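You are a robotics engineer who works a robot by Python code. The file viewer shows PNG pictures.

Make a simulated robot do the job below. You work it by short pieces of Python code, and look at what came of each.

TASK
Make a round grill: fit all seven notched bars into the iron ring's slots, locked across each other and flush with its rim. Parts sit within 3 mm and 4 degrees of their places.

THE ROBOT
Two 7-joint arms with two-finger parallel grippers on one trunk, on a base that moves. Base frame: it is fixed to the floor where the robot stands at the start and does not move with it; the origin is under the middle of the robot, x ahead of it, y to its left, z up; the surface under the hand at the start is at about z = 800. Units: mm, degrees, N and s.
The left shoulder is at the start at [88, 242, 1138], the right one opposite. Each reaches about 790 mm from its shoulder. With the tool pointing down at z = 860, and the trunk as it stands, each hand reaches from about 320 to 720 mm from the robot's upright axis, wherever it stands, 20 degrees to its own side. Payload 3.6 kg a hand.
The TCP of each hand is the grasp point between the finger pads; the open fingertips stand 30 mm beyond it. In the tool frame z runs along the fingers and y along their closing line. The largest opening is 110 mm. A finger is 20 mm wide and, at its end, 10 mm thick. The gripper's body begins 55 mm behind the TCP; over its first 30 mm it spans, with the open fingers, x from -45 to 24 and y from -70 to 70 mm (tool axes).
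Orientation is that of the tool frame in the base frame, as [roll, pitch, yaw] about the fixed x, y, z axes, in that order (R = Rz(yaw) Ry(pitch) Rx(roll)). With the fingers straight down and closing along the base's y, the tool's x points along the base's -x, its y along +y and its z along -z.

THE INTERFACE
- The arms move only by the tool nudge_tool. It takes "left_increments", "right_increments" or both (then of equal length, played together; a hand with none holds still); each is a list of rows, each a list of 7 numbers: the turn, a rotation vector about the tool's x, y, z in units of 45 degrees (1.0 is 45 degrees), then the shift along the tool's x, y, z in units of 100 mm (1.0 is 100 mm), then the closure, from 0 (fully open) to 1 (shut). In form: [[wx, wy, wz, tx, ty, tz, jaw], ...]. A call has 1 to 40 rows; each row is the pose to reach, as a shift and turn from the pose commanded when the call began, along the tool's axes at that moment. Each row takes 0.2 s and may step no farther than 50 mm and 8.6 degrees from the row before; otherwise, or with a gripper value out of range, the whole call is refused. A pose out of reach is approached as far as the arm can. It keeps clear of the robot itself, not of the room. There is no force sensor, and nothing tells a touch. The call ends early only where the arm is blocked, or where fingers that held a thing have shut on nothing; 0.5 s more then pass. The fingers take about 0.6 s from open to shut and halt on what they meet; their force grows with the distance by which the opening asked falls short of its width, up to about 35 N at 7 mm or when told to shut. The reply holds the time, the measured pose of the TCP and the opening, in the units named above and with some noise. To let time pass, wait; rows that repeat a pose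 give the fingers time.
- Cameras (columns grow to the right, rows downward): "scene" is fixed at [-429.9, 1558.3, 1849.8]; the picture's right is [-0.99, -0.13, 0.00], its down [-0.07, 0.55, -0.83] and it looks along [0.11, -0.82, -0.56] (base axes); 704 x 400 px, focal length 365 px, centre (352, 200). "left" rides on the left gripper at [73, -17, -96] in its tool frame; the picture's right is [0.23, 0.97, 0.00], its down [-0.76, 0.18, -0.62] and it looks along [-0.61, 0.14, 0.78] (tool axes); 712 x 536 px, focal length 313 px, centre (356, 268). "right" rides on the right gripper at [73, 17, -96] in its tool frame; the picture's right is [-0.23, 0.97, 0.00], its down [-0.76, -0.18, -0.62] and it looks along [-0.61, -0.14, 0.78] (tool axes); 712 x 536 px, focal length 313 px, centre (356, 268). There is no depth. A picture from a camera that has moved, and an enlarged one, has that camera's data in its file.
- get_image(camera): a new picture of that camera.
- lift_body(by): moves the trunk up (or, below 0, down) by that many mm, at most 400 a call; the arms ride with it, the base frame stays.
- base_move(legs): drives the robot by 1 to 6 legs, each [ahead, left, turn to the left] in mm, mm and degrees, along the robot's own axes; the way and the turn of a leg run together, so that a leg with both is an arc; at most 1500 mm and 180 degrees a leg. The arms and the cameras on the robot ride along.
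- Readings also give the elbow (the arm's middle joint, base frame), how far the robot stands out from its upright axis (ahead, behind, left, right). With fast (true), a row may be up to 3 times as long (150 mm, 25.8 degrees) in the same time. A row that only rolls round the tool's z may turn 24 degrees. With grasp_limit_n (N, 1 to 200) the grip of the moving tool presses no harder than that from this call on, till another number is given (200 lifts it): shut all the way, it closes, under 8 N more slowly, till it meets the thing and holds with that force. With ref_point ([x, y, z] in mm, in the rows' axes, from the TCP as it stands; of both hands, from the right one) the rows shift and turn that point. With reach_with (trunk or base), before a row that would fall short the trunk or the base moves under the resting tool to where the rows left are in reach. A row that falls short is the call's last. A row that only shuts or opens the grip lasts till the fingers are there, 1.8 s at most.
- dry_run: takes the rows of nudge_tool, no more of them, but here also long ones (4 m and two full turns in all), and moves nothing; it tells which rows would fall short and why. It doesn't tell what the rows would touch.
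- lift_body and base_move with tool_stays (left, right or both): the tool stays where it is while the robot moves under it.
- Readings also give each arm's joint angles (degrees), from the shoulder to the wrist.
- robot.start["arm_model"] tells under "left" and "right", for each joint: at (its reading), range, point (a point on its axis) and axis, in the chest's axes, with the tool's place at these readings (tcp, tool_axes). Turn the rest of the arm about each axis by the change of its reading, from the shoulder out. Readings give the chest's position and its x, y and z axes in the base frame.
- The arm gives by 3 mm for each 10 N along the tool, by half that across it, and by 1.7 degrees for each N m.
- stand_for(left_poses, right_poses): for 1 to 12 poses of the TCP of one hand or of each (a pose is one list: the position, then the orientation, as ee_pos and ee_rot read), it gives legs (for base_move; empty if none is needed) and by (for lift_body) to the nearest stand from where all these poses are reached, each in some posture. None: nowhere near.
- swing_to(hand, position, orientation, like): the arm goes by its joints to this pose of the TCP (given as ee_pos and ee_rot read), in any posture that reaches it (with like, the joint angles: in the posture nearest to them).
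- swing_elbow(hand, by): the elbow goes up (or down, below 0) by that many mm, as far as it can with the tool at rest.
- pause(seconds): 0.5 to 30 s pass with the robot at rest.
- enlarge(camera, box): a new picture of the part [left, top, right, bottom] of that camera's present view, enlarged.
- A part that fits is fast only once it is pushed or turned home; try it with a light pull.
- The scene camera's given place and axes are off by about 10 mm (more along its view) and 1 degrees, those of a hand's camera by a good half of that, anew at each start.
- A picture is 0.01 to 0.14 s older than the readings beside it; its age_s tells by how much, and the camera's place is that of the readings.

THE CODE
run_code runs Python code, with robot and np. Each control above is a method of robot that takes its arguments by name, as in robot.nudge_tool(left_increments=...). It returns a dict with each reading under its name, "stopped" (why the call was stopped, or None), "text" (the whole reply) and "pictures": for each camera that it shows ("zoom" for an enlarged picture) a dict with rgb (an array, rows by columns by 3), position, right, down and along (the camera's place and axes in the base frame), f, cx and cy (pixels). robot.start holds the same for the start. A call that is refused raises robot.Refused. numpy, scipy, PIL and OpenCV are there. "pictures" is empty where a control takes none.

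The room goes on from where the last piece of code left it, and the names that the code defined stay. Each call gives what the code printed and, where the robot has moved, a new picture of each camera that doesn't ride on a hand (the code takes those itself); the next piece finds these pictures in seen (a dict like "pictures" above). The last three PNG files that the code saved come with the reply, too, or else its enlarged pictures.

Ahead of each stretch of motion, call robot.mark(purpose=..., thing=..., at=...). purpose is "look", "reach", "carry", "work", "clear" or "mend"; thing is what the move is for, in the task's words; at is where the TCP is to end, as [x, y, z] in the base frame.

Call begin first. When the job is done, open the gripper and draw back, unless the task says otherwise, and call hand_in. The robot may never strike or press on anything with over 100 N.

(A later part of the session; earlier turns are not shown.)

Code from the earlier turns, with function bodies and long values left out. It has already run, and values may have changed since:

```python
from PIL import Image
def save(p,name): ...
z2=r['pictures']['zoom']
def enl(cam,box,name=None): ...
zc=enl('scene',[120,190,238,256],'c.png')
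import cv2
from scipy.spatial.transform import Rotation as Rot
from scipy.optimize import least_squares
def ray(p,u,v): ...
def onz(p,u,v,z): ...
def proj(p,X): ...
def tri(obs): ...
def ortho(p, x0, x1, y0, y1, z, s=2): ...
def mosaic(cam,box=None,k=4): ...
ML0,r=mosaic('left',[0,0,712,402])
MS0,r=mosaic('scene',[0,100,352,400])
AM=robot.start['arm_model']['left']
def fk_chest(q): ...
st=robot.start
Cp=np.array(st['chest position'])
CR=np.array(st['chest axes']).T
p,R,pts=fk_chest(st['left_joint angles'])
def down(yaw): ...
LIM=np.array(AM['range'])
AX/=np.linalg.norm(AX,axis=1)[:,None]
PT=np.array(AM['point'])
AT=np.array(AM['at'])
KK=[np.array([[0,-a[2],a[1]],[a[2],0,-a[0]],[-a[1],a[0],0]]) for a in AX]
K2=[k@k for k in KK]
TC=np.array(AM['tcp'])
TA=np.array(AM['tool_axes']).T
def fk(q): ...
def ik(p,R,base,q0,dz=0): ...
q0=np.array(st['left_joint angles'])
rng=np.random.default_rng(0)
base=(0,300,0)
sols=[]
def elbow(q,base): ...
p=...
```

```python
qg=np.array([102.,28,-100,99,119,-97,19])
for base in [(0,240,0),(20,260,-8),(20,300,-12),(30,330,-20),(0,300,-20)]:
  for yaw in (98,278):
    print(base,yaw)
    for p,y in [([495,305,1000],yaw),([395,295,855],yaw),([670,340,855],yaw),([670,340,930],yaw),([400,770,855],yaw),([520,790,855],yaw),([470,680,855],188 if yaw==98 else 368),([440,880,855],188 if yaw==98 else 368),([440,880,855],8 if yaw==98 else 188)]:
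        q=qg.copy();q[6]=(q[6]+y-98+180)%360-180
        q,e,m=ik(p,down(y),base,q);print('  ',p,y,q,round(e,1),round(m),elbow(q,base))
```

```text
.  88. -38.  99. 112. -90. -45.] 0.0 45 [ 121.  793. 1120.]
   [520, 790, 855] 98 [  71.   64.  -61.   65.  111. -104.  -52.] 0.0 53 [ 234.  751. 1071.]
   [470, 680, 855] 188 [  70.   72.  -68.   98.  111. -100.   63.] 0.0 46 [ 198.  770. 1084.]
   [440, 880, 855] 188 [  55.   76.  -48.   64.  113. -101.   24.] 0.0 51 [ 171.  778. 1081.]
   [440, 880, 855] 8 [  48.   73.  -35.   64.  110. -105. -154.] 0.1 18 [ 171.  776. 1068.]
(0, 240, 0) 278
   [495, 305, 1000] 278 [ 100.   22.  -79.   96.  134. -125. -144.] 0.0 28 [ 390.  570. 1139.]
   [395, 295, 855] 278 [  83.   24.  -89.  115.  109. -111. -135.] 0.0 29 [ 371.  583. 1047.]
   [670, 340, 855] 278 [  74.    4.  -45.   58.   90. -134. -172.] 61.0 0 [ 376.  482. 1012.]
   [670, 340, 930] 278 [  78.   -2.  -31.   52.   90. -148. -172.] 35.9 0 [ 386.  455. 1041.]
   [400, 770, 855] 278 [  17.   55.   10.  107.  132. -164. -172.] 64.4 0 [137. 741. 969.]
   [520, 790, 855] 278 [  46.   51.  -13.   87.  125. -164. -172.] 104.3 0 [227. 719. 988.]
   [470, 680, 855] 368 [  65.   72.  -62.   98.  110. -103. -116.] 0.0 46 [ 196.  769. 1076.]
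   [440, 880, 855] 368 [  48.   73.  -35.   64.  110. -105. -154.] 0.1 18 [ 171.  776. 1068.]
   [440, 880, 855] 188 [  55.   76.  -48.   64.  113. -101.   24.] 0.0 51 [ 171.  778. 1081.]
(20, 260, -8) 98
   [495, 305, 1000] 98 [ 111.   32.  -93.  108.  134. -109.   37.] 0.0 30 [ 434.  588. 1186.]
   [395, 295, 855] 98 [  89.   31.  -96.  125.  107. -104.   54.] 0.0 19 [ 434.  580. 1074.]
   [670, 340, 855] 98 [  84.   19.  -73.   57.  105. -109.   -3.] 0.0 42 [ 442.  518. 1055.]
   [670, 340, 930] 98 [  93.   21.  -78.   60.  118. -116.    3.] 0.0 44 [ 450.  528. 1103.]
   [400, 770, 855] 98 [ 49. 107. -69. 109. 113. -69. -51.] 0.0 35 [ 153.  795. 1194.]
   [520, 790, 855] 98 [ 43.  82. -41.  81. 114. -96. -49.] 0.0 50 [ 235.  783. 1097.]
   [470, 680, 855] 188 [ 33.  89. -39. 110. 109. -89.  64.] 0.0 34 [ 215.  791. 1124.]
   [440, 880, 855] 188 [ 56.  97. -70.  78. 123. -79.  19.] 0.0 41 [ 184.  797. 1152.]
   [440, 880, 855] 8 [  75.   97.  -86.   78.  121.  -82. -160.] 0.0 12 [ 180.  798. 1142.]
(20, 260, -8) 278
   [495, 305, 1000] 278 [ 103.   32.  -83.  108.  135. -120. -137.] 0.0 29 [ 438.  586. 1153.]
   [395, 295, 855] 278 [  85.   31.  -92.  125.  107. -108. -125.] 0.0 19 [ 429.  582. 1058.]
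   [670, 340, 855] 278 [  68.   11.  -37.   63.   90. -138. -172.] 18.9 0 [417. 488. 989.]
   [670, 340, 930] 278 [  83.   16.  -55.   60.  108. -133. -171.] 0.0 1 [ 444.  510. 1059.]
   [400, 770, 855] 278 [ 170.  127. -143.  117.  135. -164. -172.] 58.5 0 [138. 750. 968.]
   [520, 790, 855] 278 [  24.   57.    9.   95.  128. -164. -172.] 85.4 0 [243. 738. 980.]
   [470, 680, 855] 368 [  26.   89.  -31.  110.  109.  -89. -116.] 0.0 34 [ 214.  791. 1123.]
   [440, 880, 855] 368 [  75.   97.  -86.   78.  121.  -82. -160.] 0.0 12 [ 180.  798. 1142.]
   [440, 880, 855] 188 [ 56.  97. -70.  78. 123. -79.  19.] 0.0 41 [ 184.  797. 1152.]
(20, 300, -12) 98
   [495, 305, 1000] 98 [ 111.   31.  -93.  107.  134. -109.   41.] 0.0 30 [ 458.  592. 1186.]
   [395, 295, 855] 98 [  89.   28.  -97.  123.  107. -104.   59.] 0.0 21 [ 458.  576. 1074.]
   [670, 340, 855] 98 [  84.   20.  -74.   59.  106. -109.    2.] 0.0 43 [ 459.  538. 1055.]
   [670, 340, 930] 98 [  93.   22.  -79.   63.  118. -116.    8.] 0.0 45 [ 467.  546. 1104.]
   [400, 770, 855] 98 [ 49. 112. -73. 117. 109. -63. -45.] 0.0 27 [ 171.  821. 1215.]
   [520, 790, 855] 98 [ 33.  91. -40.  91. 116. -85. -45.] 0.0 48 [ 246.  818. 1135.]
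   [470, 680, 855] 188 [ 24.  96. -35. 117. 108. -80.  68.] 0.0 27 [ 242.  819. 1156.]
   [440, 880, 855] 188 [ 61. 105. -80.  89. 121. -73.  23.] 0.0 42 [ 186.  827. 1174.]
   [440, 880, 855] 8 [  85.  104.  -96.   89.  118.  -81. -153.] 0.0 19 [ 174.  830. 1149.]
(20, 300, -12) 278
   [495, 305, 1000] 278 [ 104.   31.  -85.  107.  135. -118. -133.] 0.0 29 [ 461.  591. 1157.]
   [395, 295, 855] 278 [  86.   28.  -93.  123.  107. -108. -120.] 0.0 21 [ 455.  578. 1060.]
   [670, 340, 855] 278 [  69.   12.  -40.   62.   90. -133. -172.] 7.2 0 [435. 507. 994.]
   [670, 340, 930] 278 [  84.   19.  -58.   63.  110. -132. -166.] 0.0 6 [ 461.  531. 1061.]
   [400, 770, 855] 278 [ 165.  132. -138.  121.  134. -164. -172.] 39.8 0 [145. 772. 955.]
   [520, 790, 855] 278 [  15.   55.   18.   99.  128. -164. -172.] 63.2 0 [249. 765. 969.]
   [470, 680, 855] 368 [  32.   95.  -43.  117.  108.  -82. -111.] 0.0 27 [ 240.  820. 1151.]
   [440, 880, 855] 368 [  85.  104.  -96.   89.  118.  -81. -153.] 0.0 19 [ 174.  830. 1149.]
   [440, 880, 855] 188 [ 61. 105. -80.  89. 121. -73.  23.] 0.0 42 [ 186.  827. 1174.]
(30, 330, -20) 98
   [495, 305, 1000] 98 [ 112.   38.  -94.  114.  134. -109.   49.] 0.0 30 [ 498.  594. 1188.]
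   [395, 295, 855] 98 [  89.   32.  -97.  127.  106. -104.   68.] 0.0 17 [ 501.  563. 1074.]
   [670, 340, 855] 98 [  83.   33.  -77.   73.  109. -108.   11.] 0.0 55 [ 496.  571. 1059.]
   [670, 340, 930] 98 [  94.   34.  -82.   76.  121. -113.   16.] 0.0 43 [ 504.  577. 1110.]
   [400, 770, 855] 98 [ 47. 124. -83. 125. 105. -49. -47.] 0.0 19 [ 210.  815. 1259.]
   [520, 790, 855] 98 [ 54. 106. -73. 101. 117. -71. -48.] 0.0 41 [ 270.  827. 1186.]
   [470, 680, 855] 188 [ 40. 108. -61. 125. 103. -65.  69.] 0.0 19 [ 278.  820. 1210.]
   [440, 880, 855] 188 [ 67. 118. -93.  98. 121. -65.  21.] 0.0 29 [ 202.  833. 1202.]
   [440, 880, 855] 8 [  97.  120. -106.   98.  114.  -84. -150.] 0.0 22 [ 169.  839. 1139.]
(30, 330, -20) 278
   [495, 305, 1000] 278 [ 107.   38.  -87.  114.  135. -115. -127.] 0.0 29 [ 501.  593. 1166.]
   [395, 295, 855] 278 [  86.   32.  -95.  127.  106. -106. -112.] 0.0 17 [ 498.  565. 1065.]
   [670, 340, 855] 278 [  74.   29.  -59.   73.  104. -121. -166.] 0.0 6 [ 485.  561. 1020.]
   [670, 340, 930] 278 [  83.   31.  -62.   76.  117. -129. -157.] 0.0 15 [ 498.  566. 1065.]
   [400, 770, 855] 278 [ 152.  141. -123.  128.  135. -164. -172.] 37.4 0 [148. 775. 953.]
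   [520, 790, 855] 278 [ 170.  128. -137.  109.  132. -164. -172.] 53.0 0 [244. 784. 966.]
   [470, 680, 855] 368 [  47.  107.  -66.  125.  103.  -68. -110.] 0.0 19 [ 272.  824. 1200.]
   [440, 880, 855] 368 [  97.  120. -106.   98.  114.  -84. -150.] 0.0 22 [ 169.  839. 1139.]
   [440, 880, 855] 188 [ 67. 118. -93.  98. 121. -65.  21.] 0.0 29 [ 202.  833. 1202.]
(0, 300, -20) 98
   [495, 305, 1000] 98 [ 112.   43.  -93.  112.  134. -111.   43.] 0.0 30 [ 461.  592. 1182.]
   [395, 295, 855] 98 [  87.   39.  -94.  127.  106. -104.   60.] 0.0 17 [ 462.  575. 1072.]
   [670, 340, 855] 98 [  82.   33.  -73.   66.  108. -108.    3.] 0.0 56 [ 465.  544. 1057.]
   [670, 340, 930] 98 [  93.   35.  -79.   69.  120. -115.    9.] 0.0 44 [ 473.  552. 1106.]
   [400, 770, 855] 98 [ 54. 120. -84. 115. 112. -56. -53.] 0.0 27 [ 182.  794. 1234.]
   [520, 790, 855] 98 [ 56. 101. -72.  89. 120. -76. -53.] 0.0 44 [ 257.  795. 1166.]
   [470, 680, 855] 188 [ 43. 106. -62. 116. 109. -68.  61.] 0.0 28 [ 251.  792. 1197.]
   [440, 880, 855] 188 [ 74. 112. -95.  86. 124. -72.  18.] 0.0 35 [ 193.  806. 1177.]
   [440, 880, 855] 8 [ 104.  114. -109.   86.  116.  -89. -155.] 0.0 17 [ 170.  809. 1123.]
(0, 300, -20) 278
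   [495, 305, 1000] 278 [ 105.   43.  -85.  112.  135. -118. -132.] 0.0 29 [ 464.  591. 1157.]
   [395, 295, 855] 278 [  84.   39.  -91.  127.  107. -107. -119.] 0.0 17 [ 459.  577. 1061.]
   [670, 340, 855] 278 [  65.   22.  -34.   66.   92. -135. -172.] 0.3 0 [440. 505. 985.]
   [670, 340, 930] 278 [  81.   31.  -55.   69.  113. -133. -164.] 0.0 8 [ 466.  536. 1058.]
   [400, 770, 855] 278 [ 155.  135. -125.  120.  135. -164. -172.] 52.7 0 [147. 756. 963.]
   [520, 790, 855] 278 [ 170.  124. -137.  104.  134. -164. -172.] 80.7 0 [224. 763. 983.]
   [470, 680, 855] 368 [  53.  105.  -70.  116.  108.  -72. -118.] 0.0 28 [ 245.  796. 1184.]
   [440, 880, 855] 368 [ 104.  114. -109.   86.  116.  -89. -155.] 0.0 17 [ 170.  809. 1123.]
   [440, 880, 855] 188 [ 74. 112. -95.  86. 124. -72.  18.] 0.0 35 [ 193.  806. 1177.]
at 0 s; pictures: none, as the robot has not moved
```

```python
np.set_printoptions(precision=2,suppress=True,linewidth=200)
robot.mark(purpose='reach',thing='first notched bar (notches up)',at=[360,662,1134])
r=robot.base_move(legs=[[0,255,-6]]);print(r['text']);last=r
ML1,_=mosaic('left',[0,0,712,402]);ML1['rd']=r
print({k:v for k,v in ML1.items() if k not in('rgb','rd')})
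Image.fromarray(ML1['rgb'][:1608]).resize((1424,804)).save('b.png')
```

```text
clock: 2.4
left_ee_pos: [360.4, 662.8, 1135.6]
left_ee_rot: [-179.9, -0.1, 174.0]
left_opening: 110.0
left_joint angles: [35.4, 141.7, -21.3, 121.1, 163.8, -92.6, 32.1]
left_elbow: [71.7, 692.4, 1365.4]
right_ee_pos: [506.8, -153.2, 1157.9]
right_ee_rot: [-180.0, -0.1, 174.0]
right_opening: 110.1
right_joint angles: [126.6, 50.1, -90.6, 77.5, -136.4, 146.4, 150.9]
right_elbow: [252.3, -235.6, 1237.2]
trunk travel left (down, up): [-255.0, 508.0]
robot x, y, heading: [17.9, 253.2, -6.1]
stands out: [590.0, 275.0, 517.0, 525.0]
chest position: [82.6, 248.3, 1141.7]
chest axes: [[0.9761, -0.1023, -0.1916], [0.1041, 0.9946, -0.0005], [0.1906, -0.0194, 0.9815]]
{'position': array([ 287.2,  652.1, 1229.8]), 'right': array([-0.13,  0.99, -0.  ]), 'down': array([0.77, 0.1 , 0.62]), 'along': array([ 0.62,  0.08, -0.78]), 'f': np.float64(1252.2999999999997), 'cx': 1424.0, 'cy': 1072.0, 'cam': 'left', 'sd': array([0., 0., 0.])}
at 2 s; pictures: scene, b.png
```

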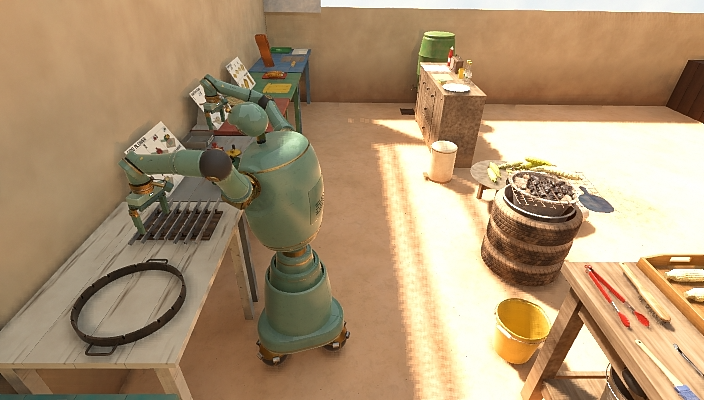

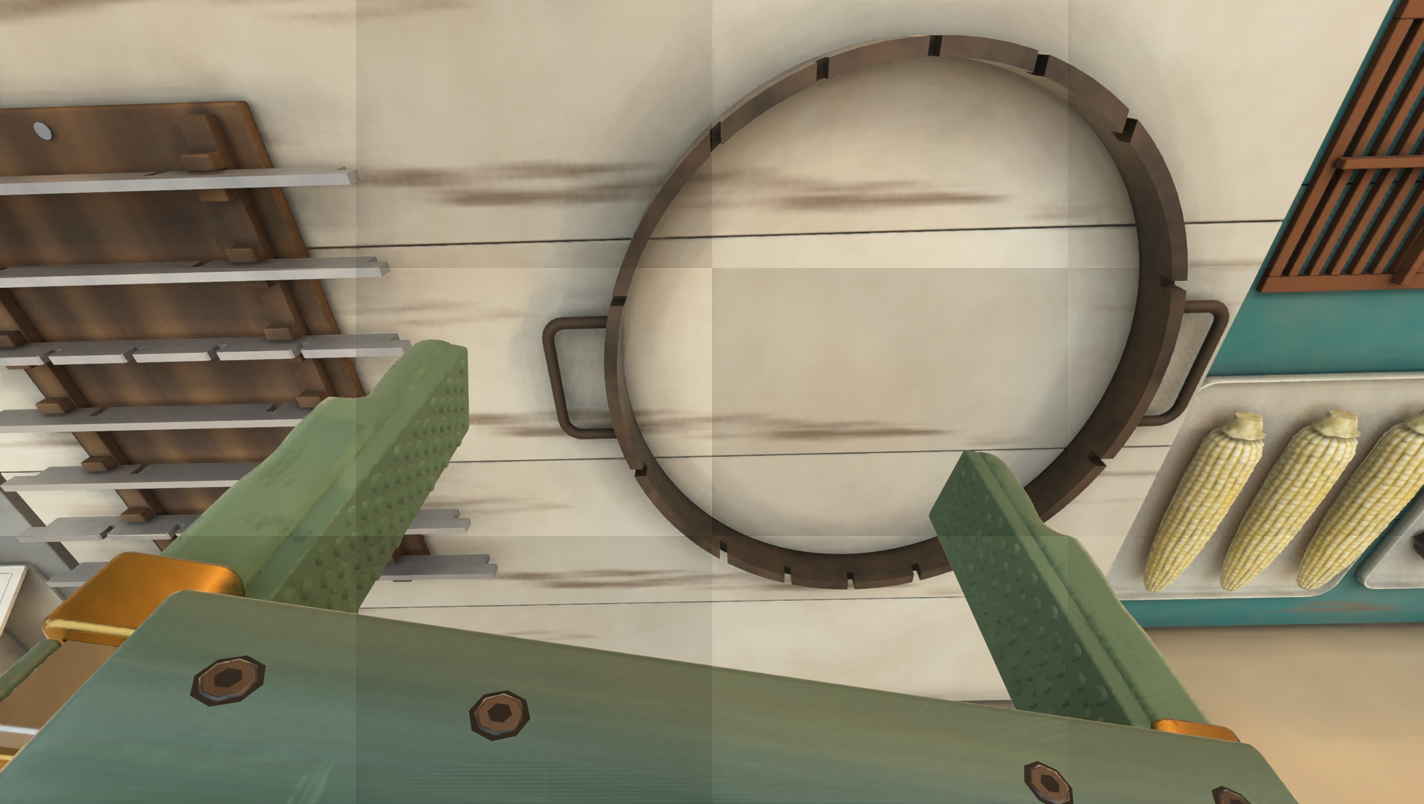

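```python
MS1,_=mosaic('scene',[0,100,352,400])
Image.fromarray(np.hstack([ortho(ML1,250,660,570,980,845,2),ortho(ML0,250,660,570,980,845,2)])).save('a.png')
Image.fromarray(np.hstack([ortho(ML1,330,740,100,540,845,2),ortho(ML0,330,740,100,540,845,2)])).save('b.png')
for a,b in [((823,58),(1147,290)),((618,301),(914,445)),((877,575),None),((356,183),(742,342)),((388,275),(734,411)),((469,531),(710,611)),((496,576),(716,648)),((42,130),(461,262)),((247,101),(645,256))]:
    if b: print(tri([(ML1,2*a[0],2*a[1]),(ML0,2*b[0],2*b[1])]))
def crops(p,pts,h=50,k=3,n=5,name='c.png',over=None):
    tiles=[]
    im=np.pad(p['rgb'],((h*2,h*2),(h*2,h*2),(0,0)))
    for i,(u,v) in enumerate(pts):
        u=int(round(u));v=int(round(v))
        if u<-h or v<-h or u>=p['rgb'].shape[1]+h or v>=p['rgb'].shape[0]+h: t=np.zeros((2*h,2*h,3),np.uint8)
        else: t=im[v+h:v+3*h,u+h:u+3*h]
        t=cv2.resize(t,None,fx=k,fy=k,interpolation=cv2.INTER_CUBIC)
        t=(255*(t/255.)**0.7).astype(np.uint8).copy()
        if over is not None:
            for a,b in over:
                A=(proj(p,a)-[u-h,v-h])*k-.5;B=(proj(p,b)-[u-h,v-h])*k-.5
                if max(np.abs(A).max(),np.abs(B).max())<2e4: cv2.line(t,tuple((A*16).astype(int)),tuple((B*16).astype(int)),(0,255,255),1,cv2.LINE_AA,4)
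        cv2.putText(t,f'{i}:{u},{v}',(3,14),0,.45,(255,0,0),1)
        tiles.append(t)
    while len(tiles)%n: tiles.append(np.zeros_like(tiles[0]))
    out=np.vstack([np.hstack(tiles[i:i+n]) for i in range(0,len(tiles),n)])
    if name: Image.fromarray(out).save(name)
    return out
sl=np.array([(715,135),(823,68),(935,46),(1041,64),(1128,124),(1176,286),(1100,461),(916,573),(850,580),(787,575),(723,551),(641,471),(618,301)])*2
_=crops(ML1,sl)
```

```text
(array([287.41, 707.3 , 840.09]), [np.float64(1.5486050285384887), np.float64(1.5486050285384552)])
(array([415.6 , 611.62, 848.99]), [np.float64(1.8667720706057118), np.float64(1.8667720706057007)])
(array([368.59, 474.64, 858.32]), [np.float64(2.0001746960773557), np.float64(2.0001746960772957)])
(array([414.86, 481.73, 857.23]), [np.float64(1.7385191363172772), np.float64(1.7385191363171588)])
(array([595.96, 507.84, 860.81]), [np.float64(1.7278860597320354), np.float64(1.7278860597320451)])
(array([640.38, 523.64, 860.09]), [np.float64(1.7118894063329273), np.float64(1.7118894063326895)])
(array([369.76, 300.19, 831.25]), [np.float64(2.1943589956207954), np.float64(2.1943589956208025)])
(array([343.78, 407.49, 821.07]), [np.float64(2.264265548681732), np.float64(2.2642655486817556)])
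at 2 s; pictures: a.png, b.png, c.png
```

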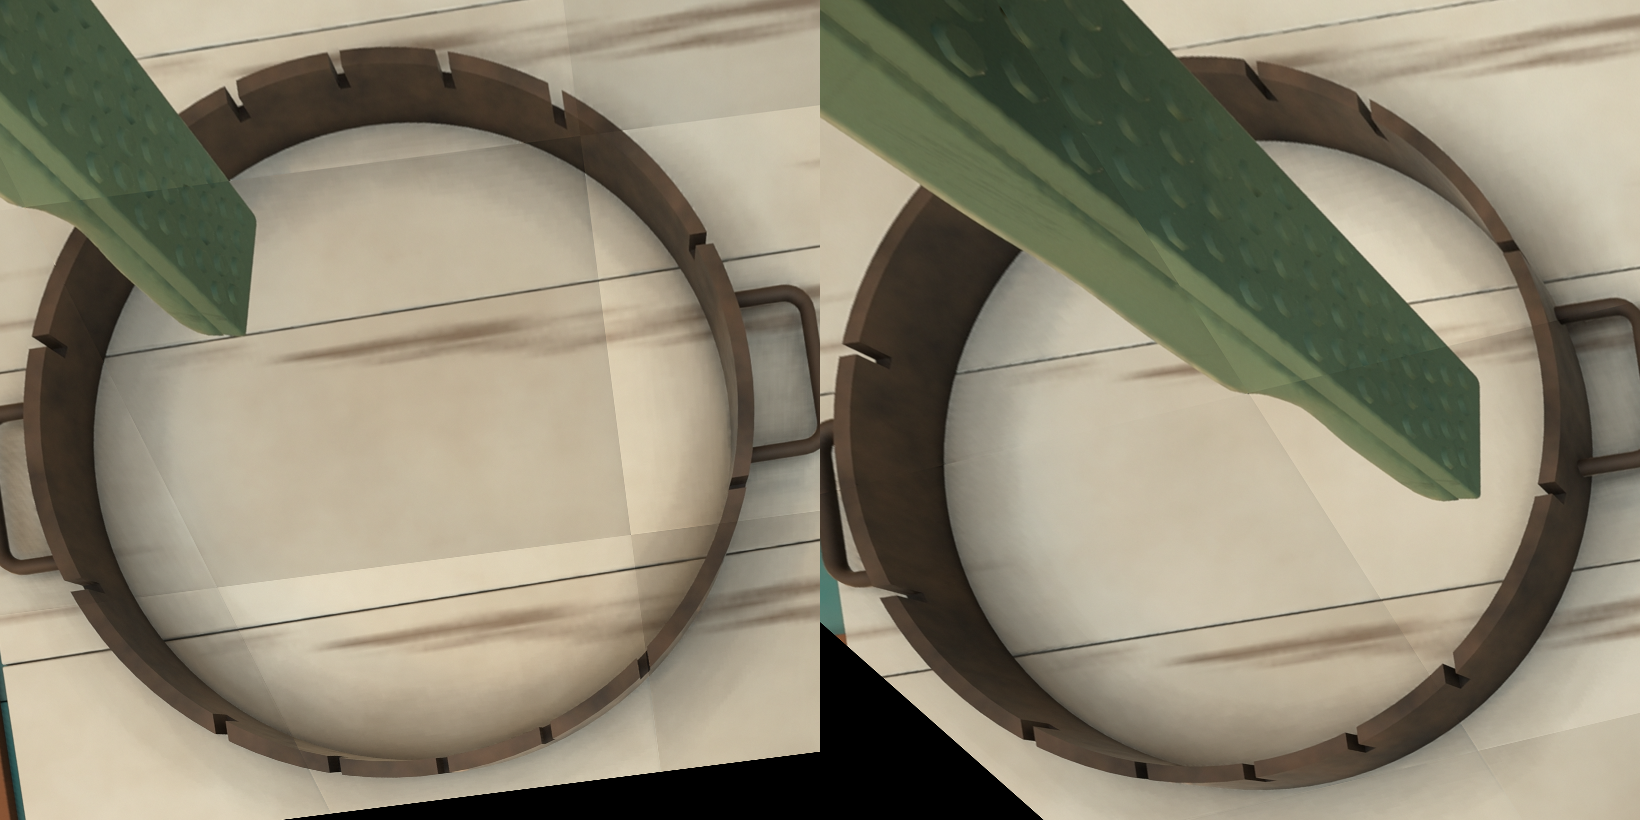

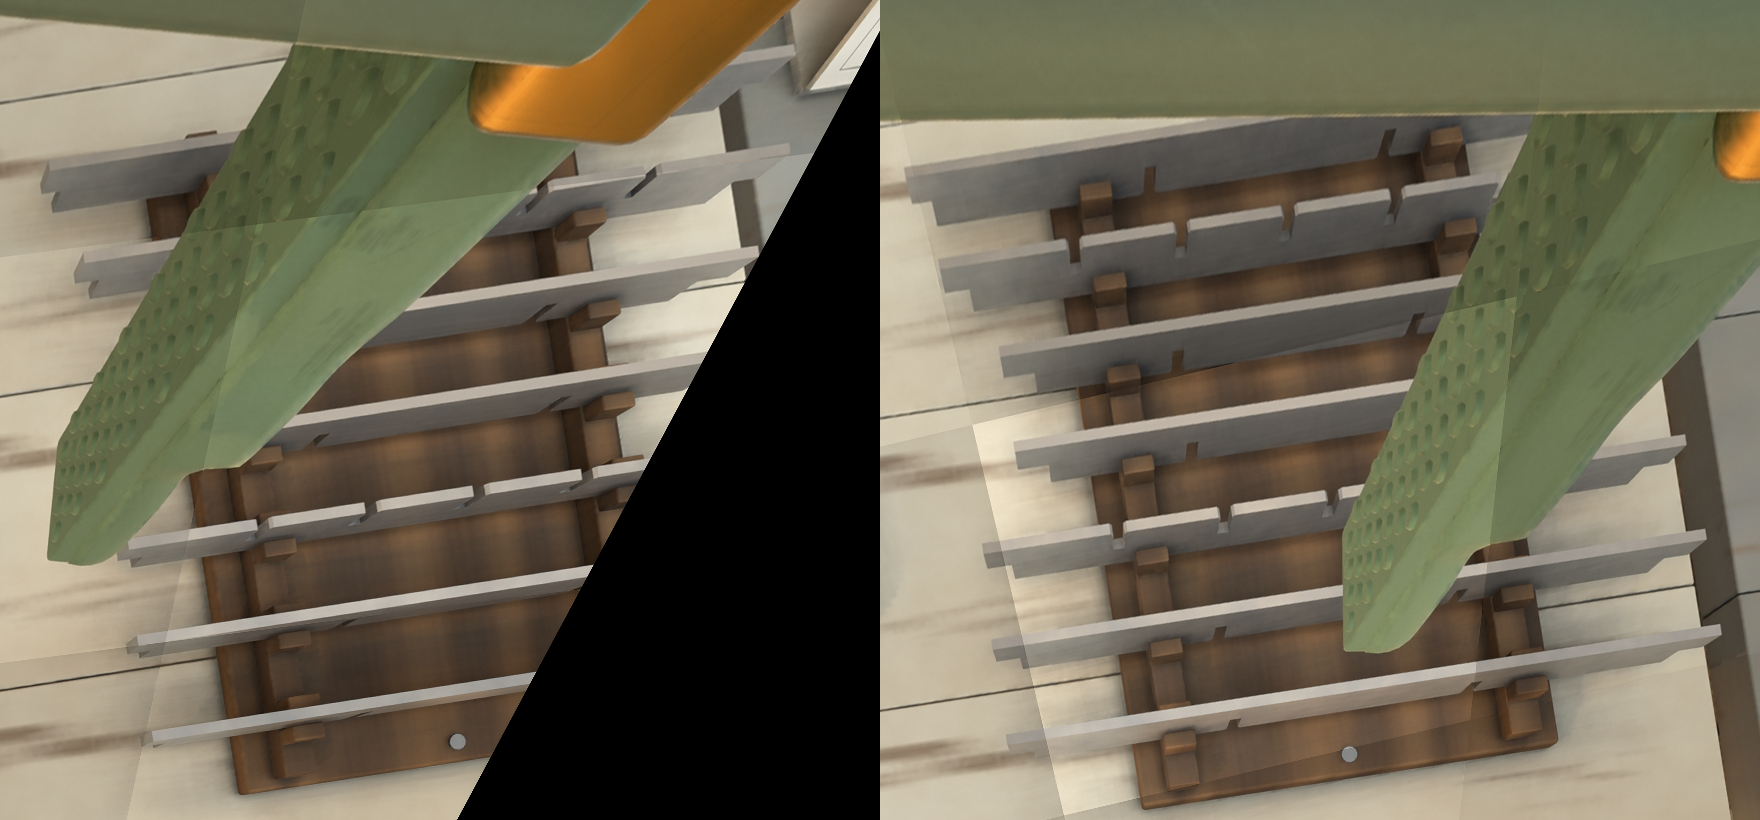

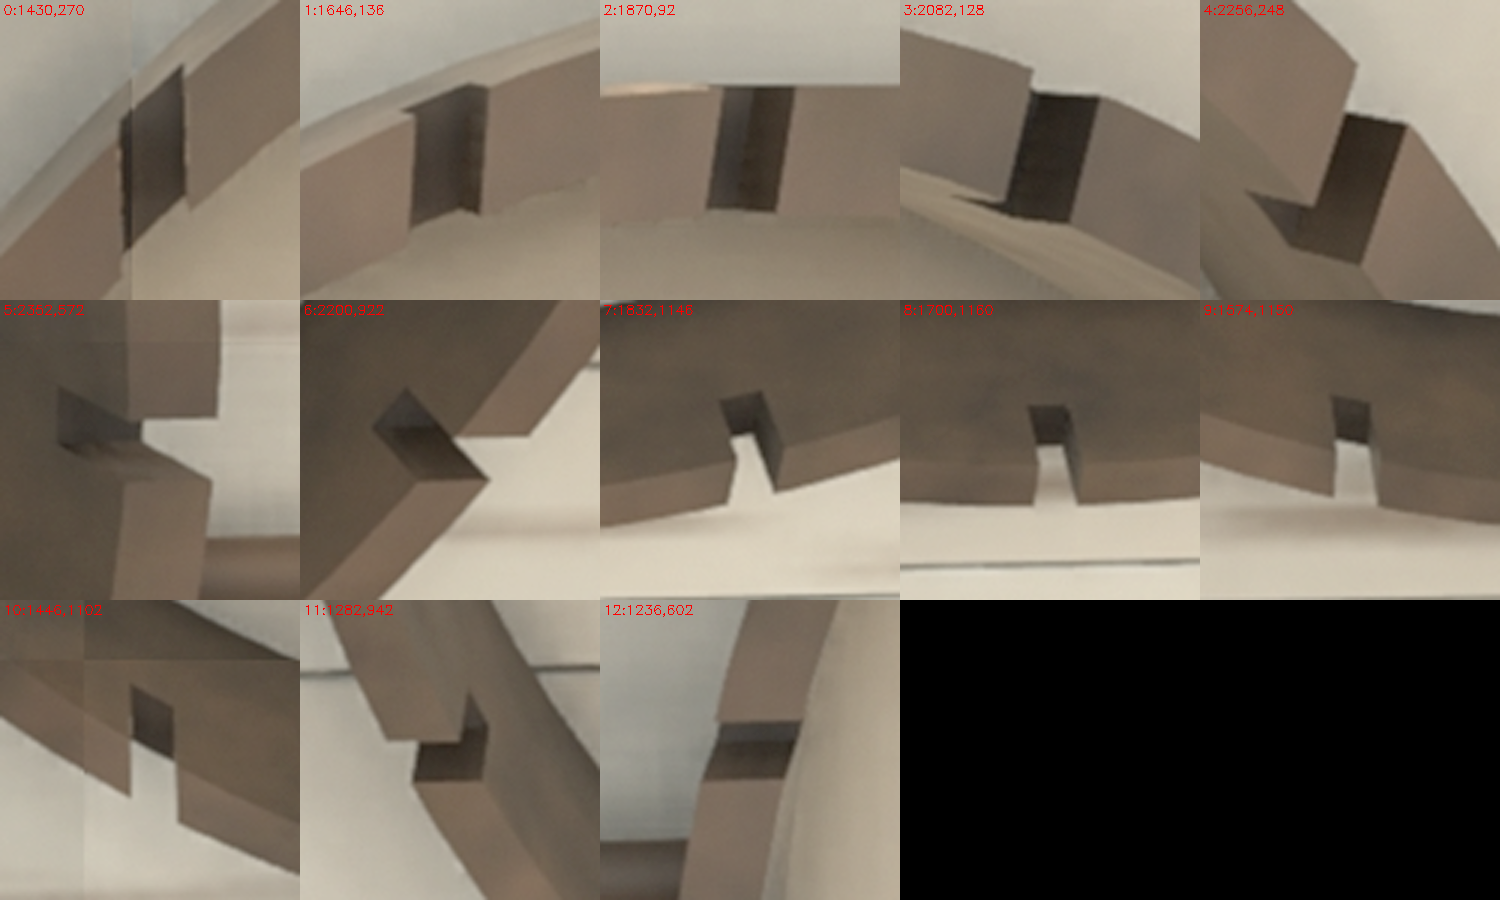

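```python
base=(14,254,-6)
q,e,m=ik([462,430,1050],down(98.7),base,qg);print(q,e,m,elbow(q,base))
qs=np.array(last['left_joint angles'])
B=Rot.from_euler('z',-6,degrees=True).as_matrix()
for s in np.linspace(0,1,7):
    p,R=fk(qs+(q-qs)*s);print(B@(Cp+CR@p)+[14,254,0],elbow(qs+(q-qs)*s,base))
robot.mark(purpose='reach',thing='first notched bar (notches up)',at=[462,430,1050])
r=robot.swing_to(hand='left',position=[462,430,1050],orientation=[180,0,98.7],like=[float(x) for x in q]);print(r['text']);last=r
ML2,_=mosaic('left',[0,0,712,402]);ML2['rd']=r
Image.fromarray(ML2['rgb'][:1608]).resize((1424,804)).save('b.png')
```

```text
[ 122.01   53.05  -95.01  119.33  145.13 -115.45   29.42] 0.018656167350553594 18.874776423828934 [ 348.46  694.7  1210.81]
[ 360.37  660.99 1134.42] [  75.51  693.05 1365.91]
[ 357.56  670.17 1092.75] [  64.75  751.91 1288.9 ]
[ 375.18  644.61 1051.6 ] [  92.47  786.96 1212.73]
[ 403.26  593.6  1026.69] [ 151.88  796.53 1157.8 ]
[ 429.59  531.54 1021.49] [ 227.36  781.82 1138.12]
[ 448.32  473.29 1030.98] [ 299.07  746.27 1157.86]
[ 462.02  430.   1049.99] [ 348.46  694.7  1210.81]
clock: 6.1
left_ee_pos: [461.7, 430.6, 1049.8]
left_ee_rot: [180.0, -0.1, 98.7]
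left_opening: 110.0
left_joint angles: [121.8, 52.9, -94.8, 119.2, 145.2, -115.7, 29.5]
left_elbow: [349.7, 696.8, 1210.6]
right_ee_pos: [507.2, -155.7, 1157.5]
right_ee_rot: [-180.0, -0.2, 174.0]
right_opening: 110.1
right_joint angles: [126.5, 50.1, -90.5, 77.5, -136.4, 146.4, 150.9]
right_elbow: [252.3, -235.6, 1237.2]
trunk travel left (down, up): [-255.0, 508.0]
robot x, y, heading: [17.8, 252.8, -6.1]
stands out: [590.0, 275.0, 537.0, 525.0]
chest position: [82.7, 247.0, 1141.8]
chest axes: [[0.9762, -0.1023, -0.1914], [0.1042, 0.9946, 0.0], [0.1903, -0.0199, 0.9815]]
at 6 s; pictures: scene, b.png
```

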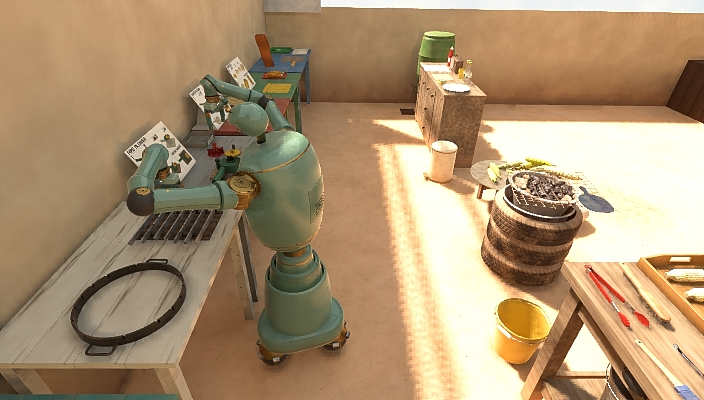

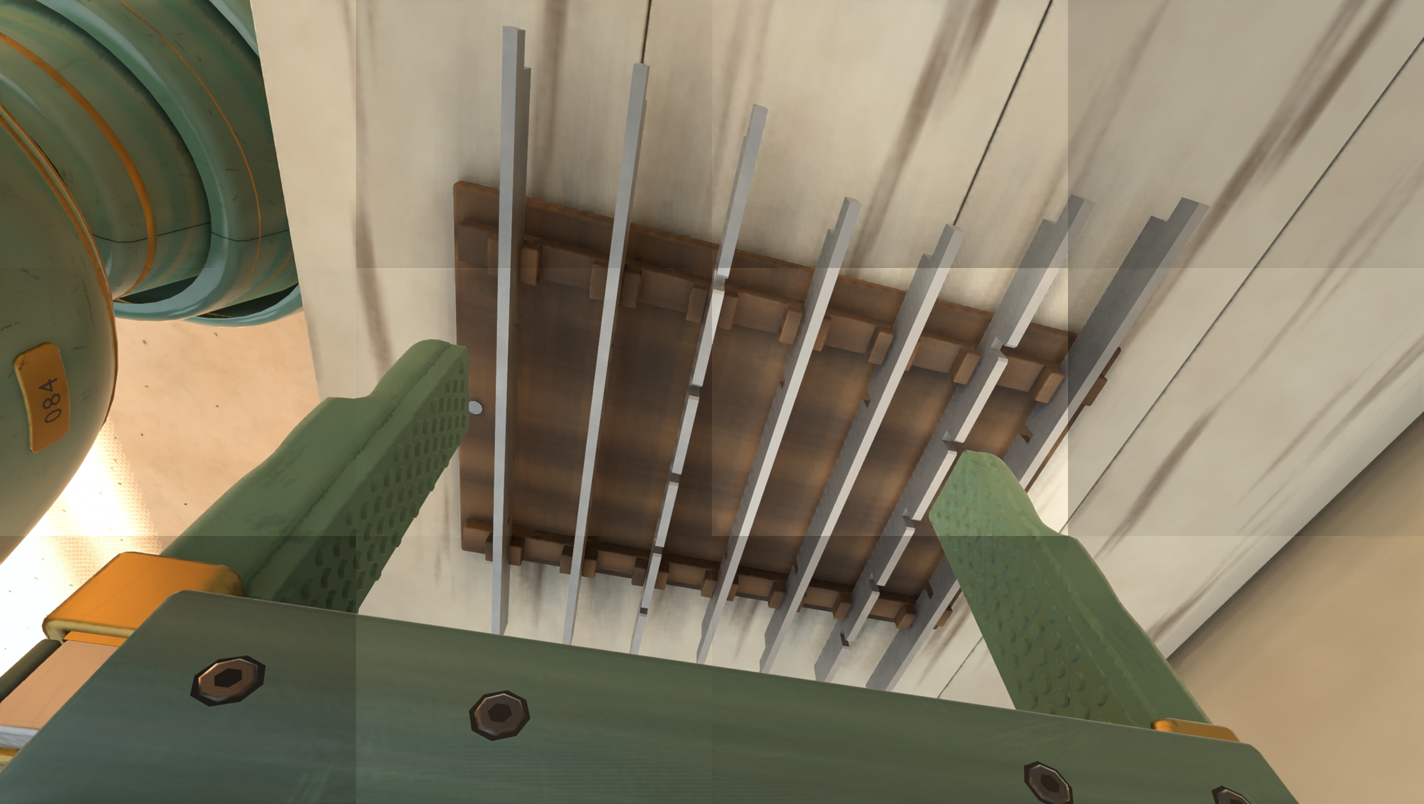

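```python
e2=np.array([(515,40),(640,72),(757,115),(845,212),(945,238),(1068,210),(1182,210),(720,284),(694,391),(675,478),(658,550),(643,611),(1000,350),(955,443),(475,407)])*2
_=crops(ML2,e2,name='a.png')
e0=np.array([(730,334),(722,402),(712,460),(678,508),(675,557),(700,600),(705,636),(160,292),(197,365),(235,430),(477,448),(555,453),(630,459),(560,310),(461,262)])*2
_=crops(ML0,e0,name='b.png')
e1=np.array([(345,176),(377,267),(400,345),(458,520),(485,566),(300,351),(215,353),(130,355),(45,357),(15,484),(30,530),(42,130),(270,408),(95,411),(135,468)])*2
_=crops(ML1,e1,name='c.png')
for m in (ML0,ML1,ML2):
    rd=m.get('rd',st);Rt=Rot.from_euler('xyz',rd['left_ee_rot'],degrees=True).as_matrix()
    print(Rt.T@(m['position']-rd['left_ee_pos']),[np.round(Rt.T@m[k],4).tolist() for k in('right','down','along')])
```

```text
[ 72.83 -16.97 -95.4 ] [[0.2286, 0.9735, -0.0008], [-0.7626, 0.1785, -0.6219], [-0.6052, 0.1428, 0.7832]]
[ 71.84 -18.46 -94.04] [[0.2289, 0.9735, 0.0006], [-0.7592, 0.1789, -0.6258], [-0.6093, 0.1428, 0.78]]
[ 73.16 -16.85 -95.97] [[0.2274, 0.9737, 0.0002], [-0.7622, 0.1782, -0.6224], [-0.6061, 0.1415, 0.7827]]
at 6 s; pictures: a.png, b.png, c.png
```

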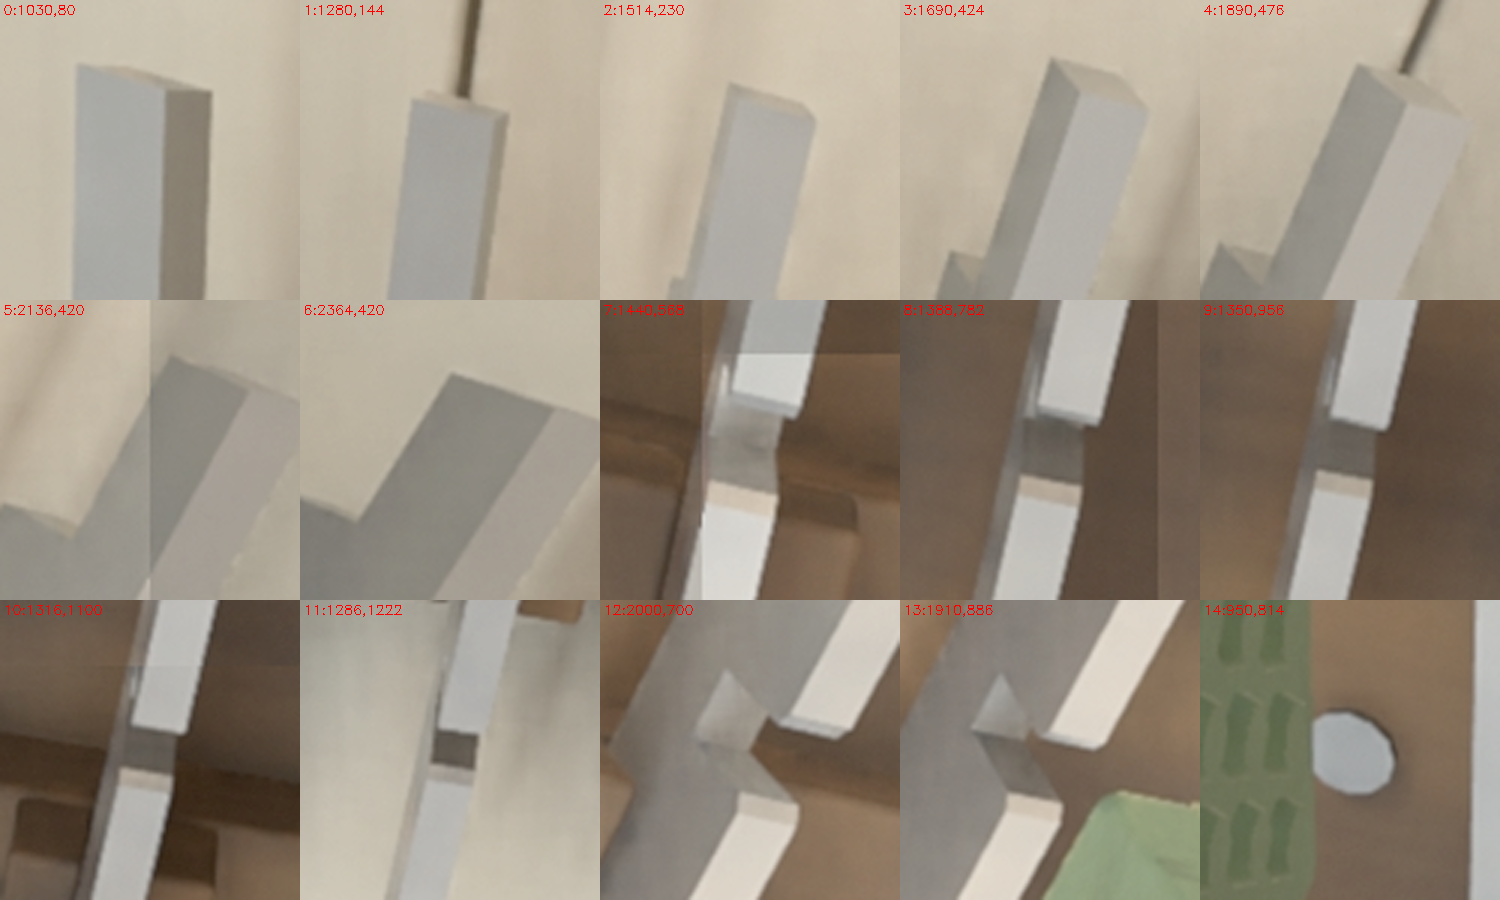

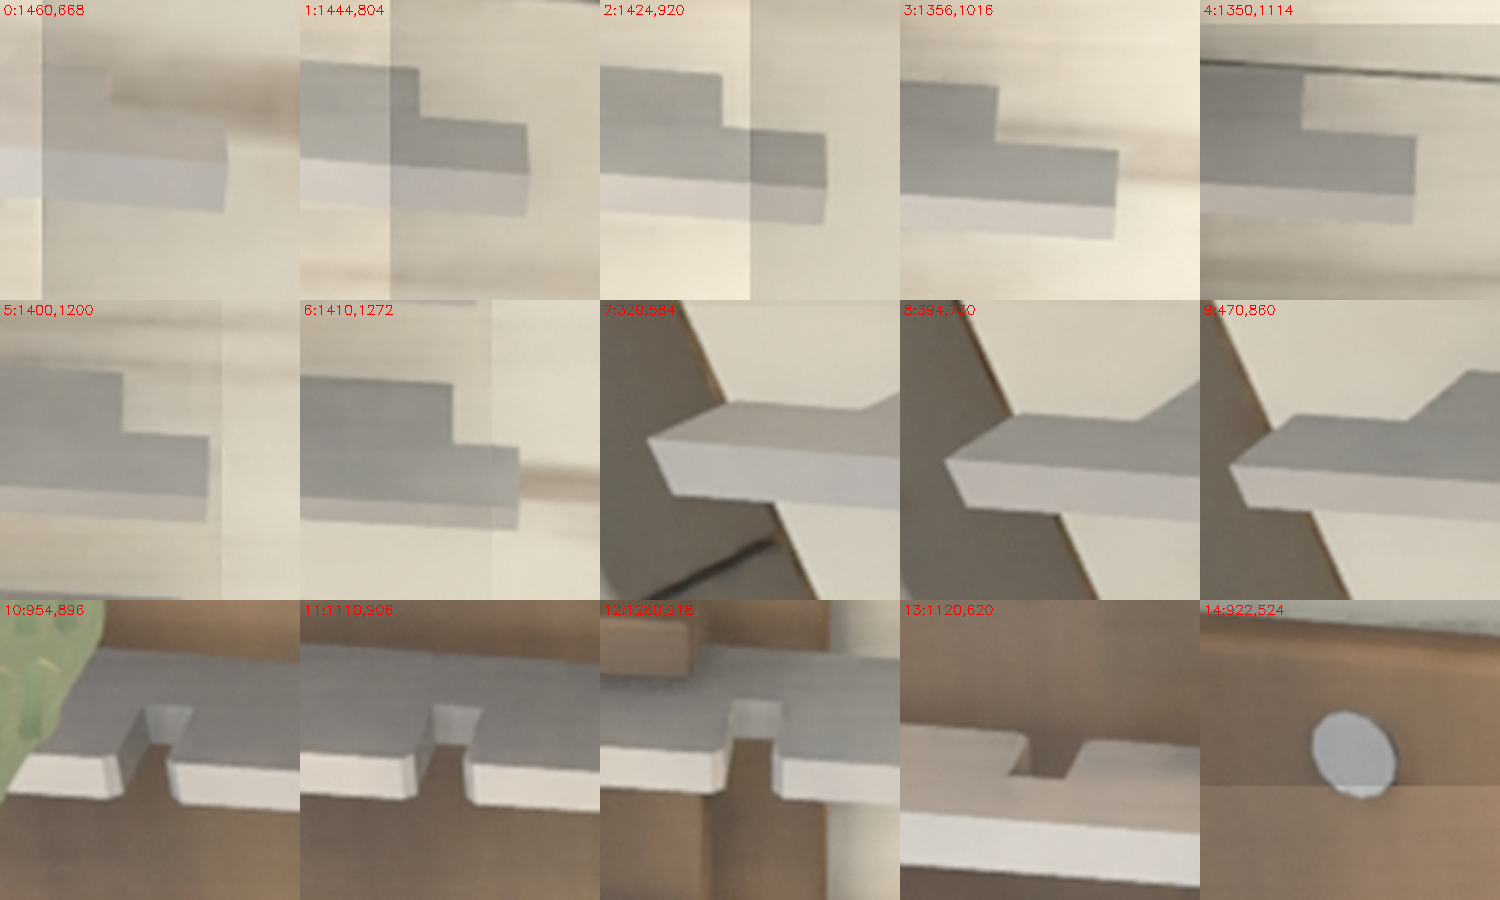

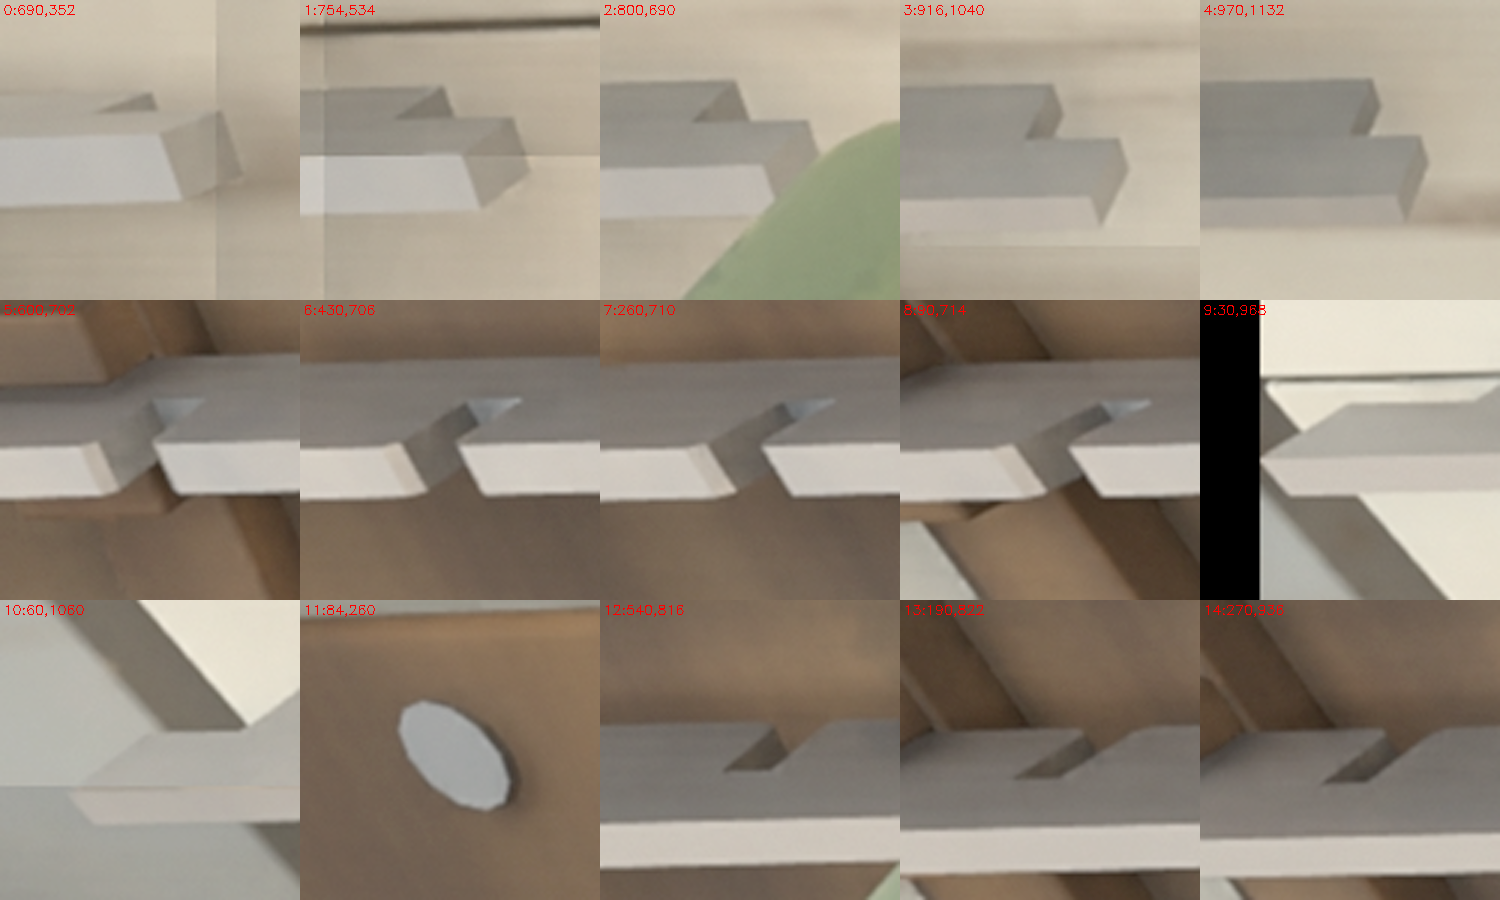

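```python
def tp(cs,X,Y,h=50,k=3,n=5):
    s=2*h*k;i=int(Y//s)*n+int(X//s);c=np.round(cs[i])
    return (c[0]-h+(X%s+.5)/k,c[1]-h+(Y%s+.5)/k)
# nominal mount
RC0=np.array([[0.2283,0.9736,0.0],[-0.7618,0.1786,-0.6227],[-0.6063,0.1422,0.7825]]).T
U,_,Vt=np.linalg.svd(RC0);RC0=U@Vt;TC0=np.array([73.,-17.1,-95.8])
def camR(m):
    U,_,Vt=np.linalg.svd(np.stack([m['right'],m['down'],m['along']],1));return U@Vt
def toolpose(m):
    R=camR(m)@RC0.T;return m['position']-R@TC0,R
V={'L0':ML0,'L1':ML1,'L2':ML2,'S0':MS0}
P={'he':np.zeros(6),'sc':np.zeros(6),'fs':np.zeros(2),'ring':np.array([454,785,848,8.5]),'rg':np.array([173,181,52,60,6.6,13.]),'bg':np.array([6,26,13,7.]),'zr':np.array([857.])}
SIG={'he':np.array([4,4,4,.5,.5,.5]),'sc':np.array([10,10,20,1,1,1]),'fs':np.array([.002,.002])}
for k in ('L0','L1','L2'): P['d'+k]=np.zeros(6);SIG['d'+k]=np.array([.3,.3,.3,.06,.06,.06])
Ls0=[345,345,340,300,300,340,360]
for i in range(7):
    P[f'b{i}']=np.array([486+(i-2)*45.5,318+(i-2)*6.9,8.7]);P[f'l{i}']=np.array([Ls0[i],Ls0[i]-24.])
def cam(P,k):
    m=V[k];R=camR(m);t=m['position'].copy()
    if k[0]=='S':
        e=P['sc'];t=t+R@e[:3];R=R@Rot.from_rotvec(np.radians(e[3:])).as_matrix();f=m['f']*(1+P['fs'][1])
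    else:
        tt,Rt=tool(P,k);e=P['he']
        t=tt+Rt@(TC0+e[:3]);R=Rt@Rot.from_rotvec(np.radians(e[3:])).as_matrix()@RC0;f=m['f']*(1+P['fs'][0])
    return dict(rgb=m['rgb'],position=t,right=R[:,0],down=R[:,1],along=R[:,2],f=f,cx=m['cx'],cy=m['cy'])
def tool(P,k):
    if 'tp' not in V[k]: V[k]['tp']=toolpose(V[k])
    tt,Rt=V[k]['tp'];d=P['d'+k]
    return tt+d[:3],Rot.from_rotvec(np.radians(d[3:])).as_matrix()@Rt
def Rz(a): c,s=np.cos(np.radians(a)),np.sin(np.radians(a));return np.array([[c,-s,0],[s,c,0],[0,0,1]])
def barpt(P,i,e,kind):
    t,h,ht,_=P['bg'];L,Ls=P[f'l{i}'];b=P[f'b{i}']
    loc={'a':(-t/2,e*L/2,0),'b':(t/2,e*L/2,0),'c':(-t/2,e*L/2,-ht),'d':(-t/2,e*Ls/2,-ht),'e':(-t/2,e*Ls/2,-h),'f':(t/2,e*L/2,-ht)}[kind]
    return Rz(b[2])@loc+[b[0],b[1],P['zr'][0]]
def ringpt(P,fam,j,e,io,s):
    Ri,Ro,a,b,w,d=P['rg'];R=Ro if io=='o' else Ri
    c=(j*a if fam=='u' else j*b)+s*w/2;l=e*np.sqrt(R*R-c*c)
    return Rz(P['ring'][3])@((l,c,0) if fam=='u' else (c,l,0))+P['ring'][:3]
O=[]
def addb(v,cs,i,e,**kw):
    for k,xy in kw.items(): O.append((v,barpt,(i,e,k),tp(cs,*xy)))
addb('L2',e2,0,1,a=(77,65),b=(165,89),f=(212,91));addb('L2',e2,1,1,a=(412,98),b=(494,120),f=(509,113));addb('L2',e2,2,1,a=(738,97),b=(816,120),c=(729,81))
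addb('L2',e2,3,1,a=(1080,92),b=(1149,110),c=(1051,57),e=(949,251));addb('L2',e2,4,1,a=(1406,103),b=(1471,121),c=(1357,64),e=(1219,242));addb('L2',e2,5,1,a=(249,390),c=(171,355));addb('L2',e2,6,1,a=(556,408),c=(451,373))
addb('L0',e0,0,1,a=(228,164),b=(223,212))
for i,l in {1:[(529,174),(525,216),(527,125),(419,117),(419,68)],2:[(827,188),(823,225),(826,134),(722,127),(722,74)],3:[(1116,208),(1113,239),(1118,151),(996,142),(998,87)],4:[(1415,195),(1412,224),(1417,136),(1301,129),(1304,74)],5:[(208,497),(205,522),(209,437),(122,431),(123,374)],6:[(519,508),(517,530),(519,448),(453,443),(453,384)]}.items(): addb('L0',e0,i,1,**dict(zip('abcde',l)))
for i,l in {0:[(647,439),(674,494),(727,401)],1:[(945,460),(967,507),(1016,414)],2:[(1229,465),(1248,507),(1296,414)]}.items(): addb('L0',e0,i,-1,**dict(zip('abc',l)))
for i,l in {0:[(160,133),(182,200),(220,110),(151,92)],1:[(462,153),(480,209),(513,118),(442,86)],5:[(1091,197),(1101,226),(1119,139),(1053,84)],6:[(1397,196),(1406,222),(1421,136),(1372,79)]}.items(): addb('L1',e1,i,1,**dict(zip('abce',l)))
addb('L1',e1,2,1,a=(763,165),c=(808,121),e=(736,80));addb('L1',e1,4,-1,b=(1290,496),c=(1347,404));addb('L1',e1,5,-1,a=(70,793),b=(97,824),c=(153,732))
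rr={('u',-2,-1):[None,None,(184,65),(188,210)],('u',-1,-1):[(415,114),None,(488,87),(481,215)],('u',0,-1):[(723,87),(707,210),(795,87),(777,213)],('u',1,-1):[(1033,68),(1004,203),(1100,97),(1069,224)],('u',2,-1):[(1358,65),(1314,206),(1408,125),(1361,264)],
('l',-1,1):[(218,417),(130,420),(212,481),(124,483)],('l',1,1):[(529,435),(455,437),(490,479),(416,481)],('u',1,1):[(728,503),(737,457),(776,493),(785,447)],('u',0,1):[(1034,505),(1039,461),(1079,505),None],('u',-1,1):[(1335,497),None,(1379,506),None],('u',-2,1):[(131,797),None,(178,822),None],('l',1,-1):[(386,740),(460,741),(412,782),(483,780)],('l',-1,-1):[(718,722),(802,720),(702,780),(785,777)]}
for key,l in rr.items():
    for xy,(io,s) in zip(l,[('o',-1),('i',-1),('o',1),('i',1)]):
        if xy: O.append(('L1',ringpt,key+(io,s),tp(sl,*xy)))
# scene clicks (from zc)
def zs(p,u,v): return ((u-p['cx'])/p['f']*MS0['f']+MS0['cx'],(v-p['cy'])/p['f']*MS0['f']+MS0['cy'])
for i,(n_,f_) in enumerate([((457,312),(595,52)),((391,315),(540,52)),((326,312),(484,53)),((274,291),(420,67)),((209,291),(363,66)),((129,311),(318,52)),((57,320),(267,45))]):
    O.append(('S0',barpt,(i,1,'a'),zs(zc,*n_)));O.append(('S0',barpt,(i,-1,'a'),zs(zc,*f_)))
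for key,xy in {('l',-1,1,'o',0):(331,305),('l',1,1,'o',0):(201,304),('l',1,-1,'o',0):(371,62),('u',-2,1,'o',0):(277,98),('u',2,-1,'i',0):(444,248),('u',1,-1,'i',0):(490,207)}.items(): O.append(('S0',ringpt,key,zs(z2,*xy)))
def solve(P,keys,fun,**kw):
    sz=[len(P[k]) for k in keys];ix=np.cumsum([0]+sz)
    def un(x):
        Q=dict(P)
        for k,a,b in zip(keys,ix[:-1],ix[1:]): Q[k]=x[a:b]
        return Q
    def f(x):
        Q=un(x);return np.concatenate([fun(Q)]+[(Q[k]-MU.get(k,0))/SIG[k] for k in keys if k in SIG])
    s=least_squares(f,np.concatenate([P[k] for k in keys]).astype(float),x_scale='jac',**kw)
    sd=np.sqrt(np.diag(np.linalg.pinv(s.jac.T@s.jac)))
    return un(s.x),{k:sd[a:b] for k,a,b in zip(keys,ix[:-1],ix[1:])}
MU={}
def fpts(Q):
    C={k:cam(Q,k) for k in set(o[0] for o in O)}
    return np.concatenate([(proj(C[v],fn(Q,*a))-uv)/(1.5 if v[0]=='S' else .6) for v,fn,a,uv in O])
P,SD=solve(P,list(P),fpts)
for k in P: print(k,P[k],SD[k])
res=fpts(P).reshape(-1,2);print(res.std(),[(O[i][0],O[i][2],res[i]) for i in np.where(np.abs(res).max(1)>2)[0]])
```

```text
Traceback (most recent call last):
  File "code13", line 44, in <module>
    addb('L2',e2,3,1,a=(1080,92),b=(1149,110),c=(1051,57),e=(949,251));addb('L2',e2,4,1,a=(1406,103),b=(1471,121),c=(1357,64),e=(1219,242));addb('L2',e2,5,1,a=(249,390),c=(171,355));addb('L2',e2,6,1,a=(556,408),c=(451,373))
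    ~~~~^^^^^^^^^^^^^^^^^^^^^^^^^^^^^^^^^^^^^^^^^^^^^^^^^^^^^^^^^^^^^^
TypeError: addb() got multiple values for argument 'e'
at 6 s; pictures: none, as the robot has not moved
```

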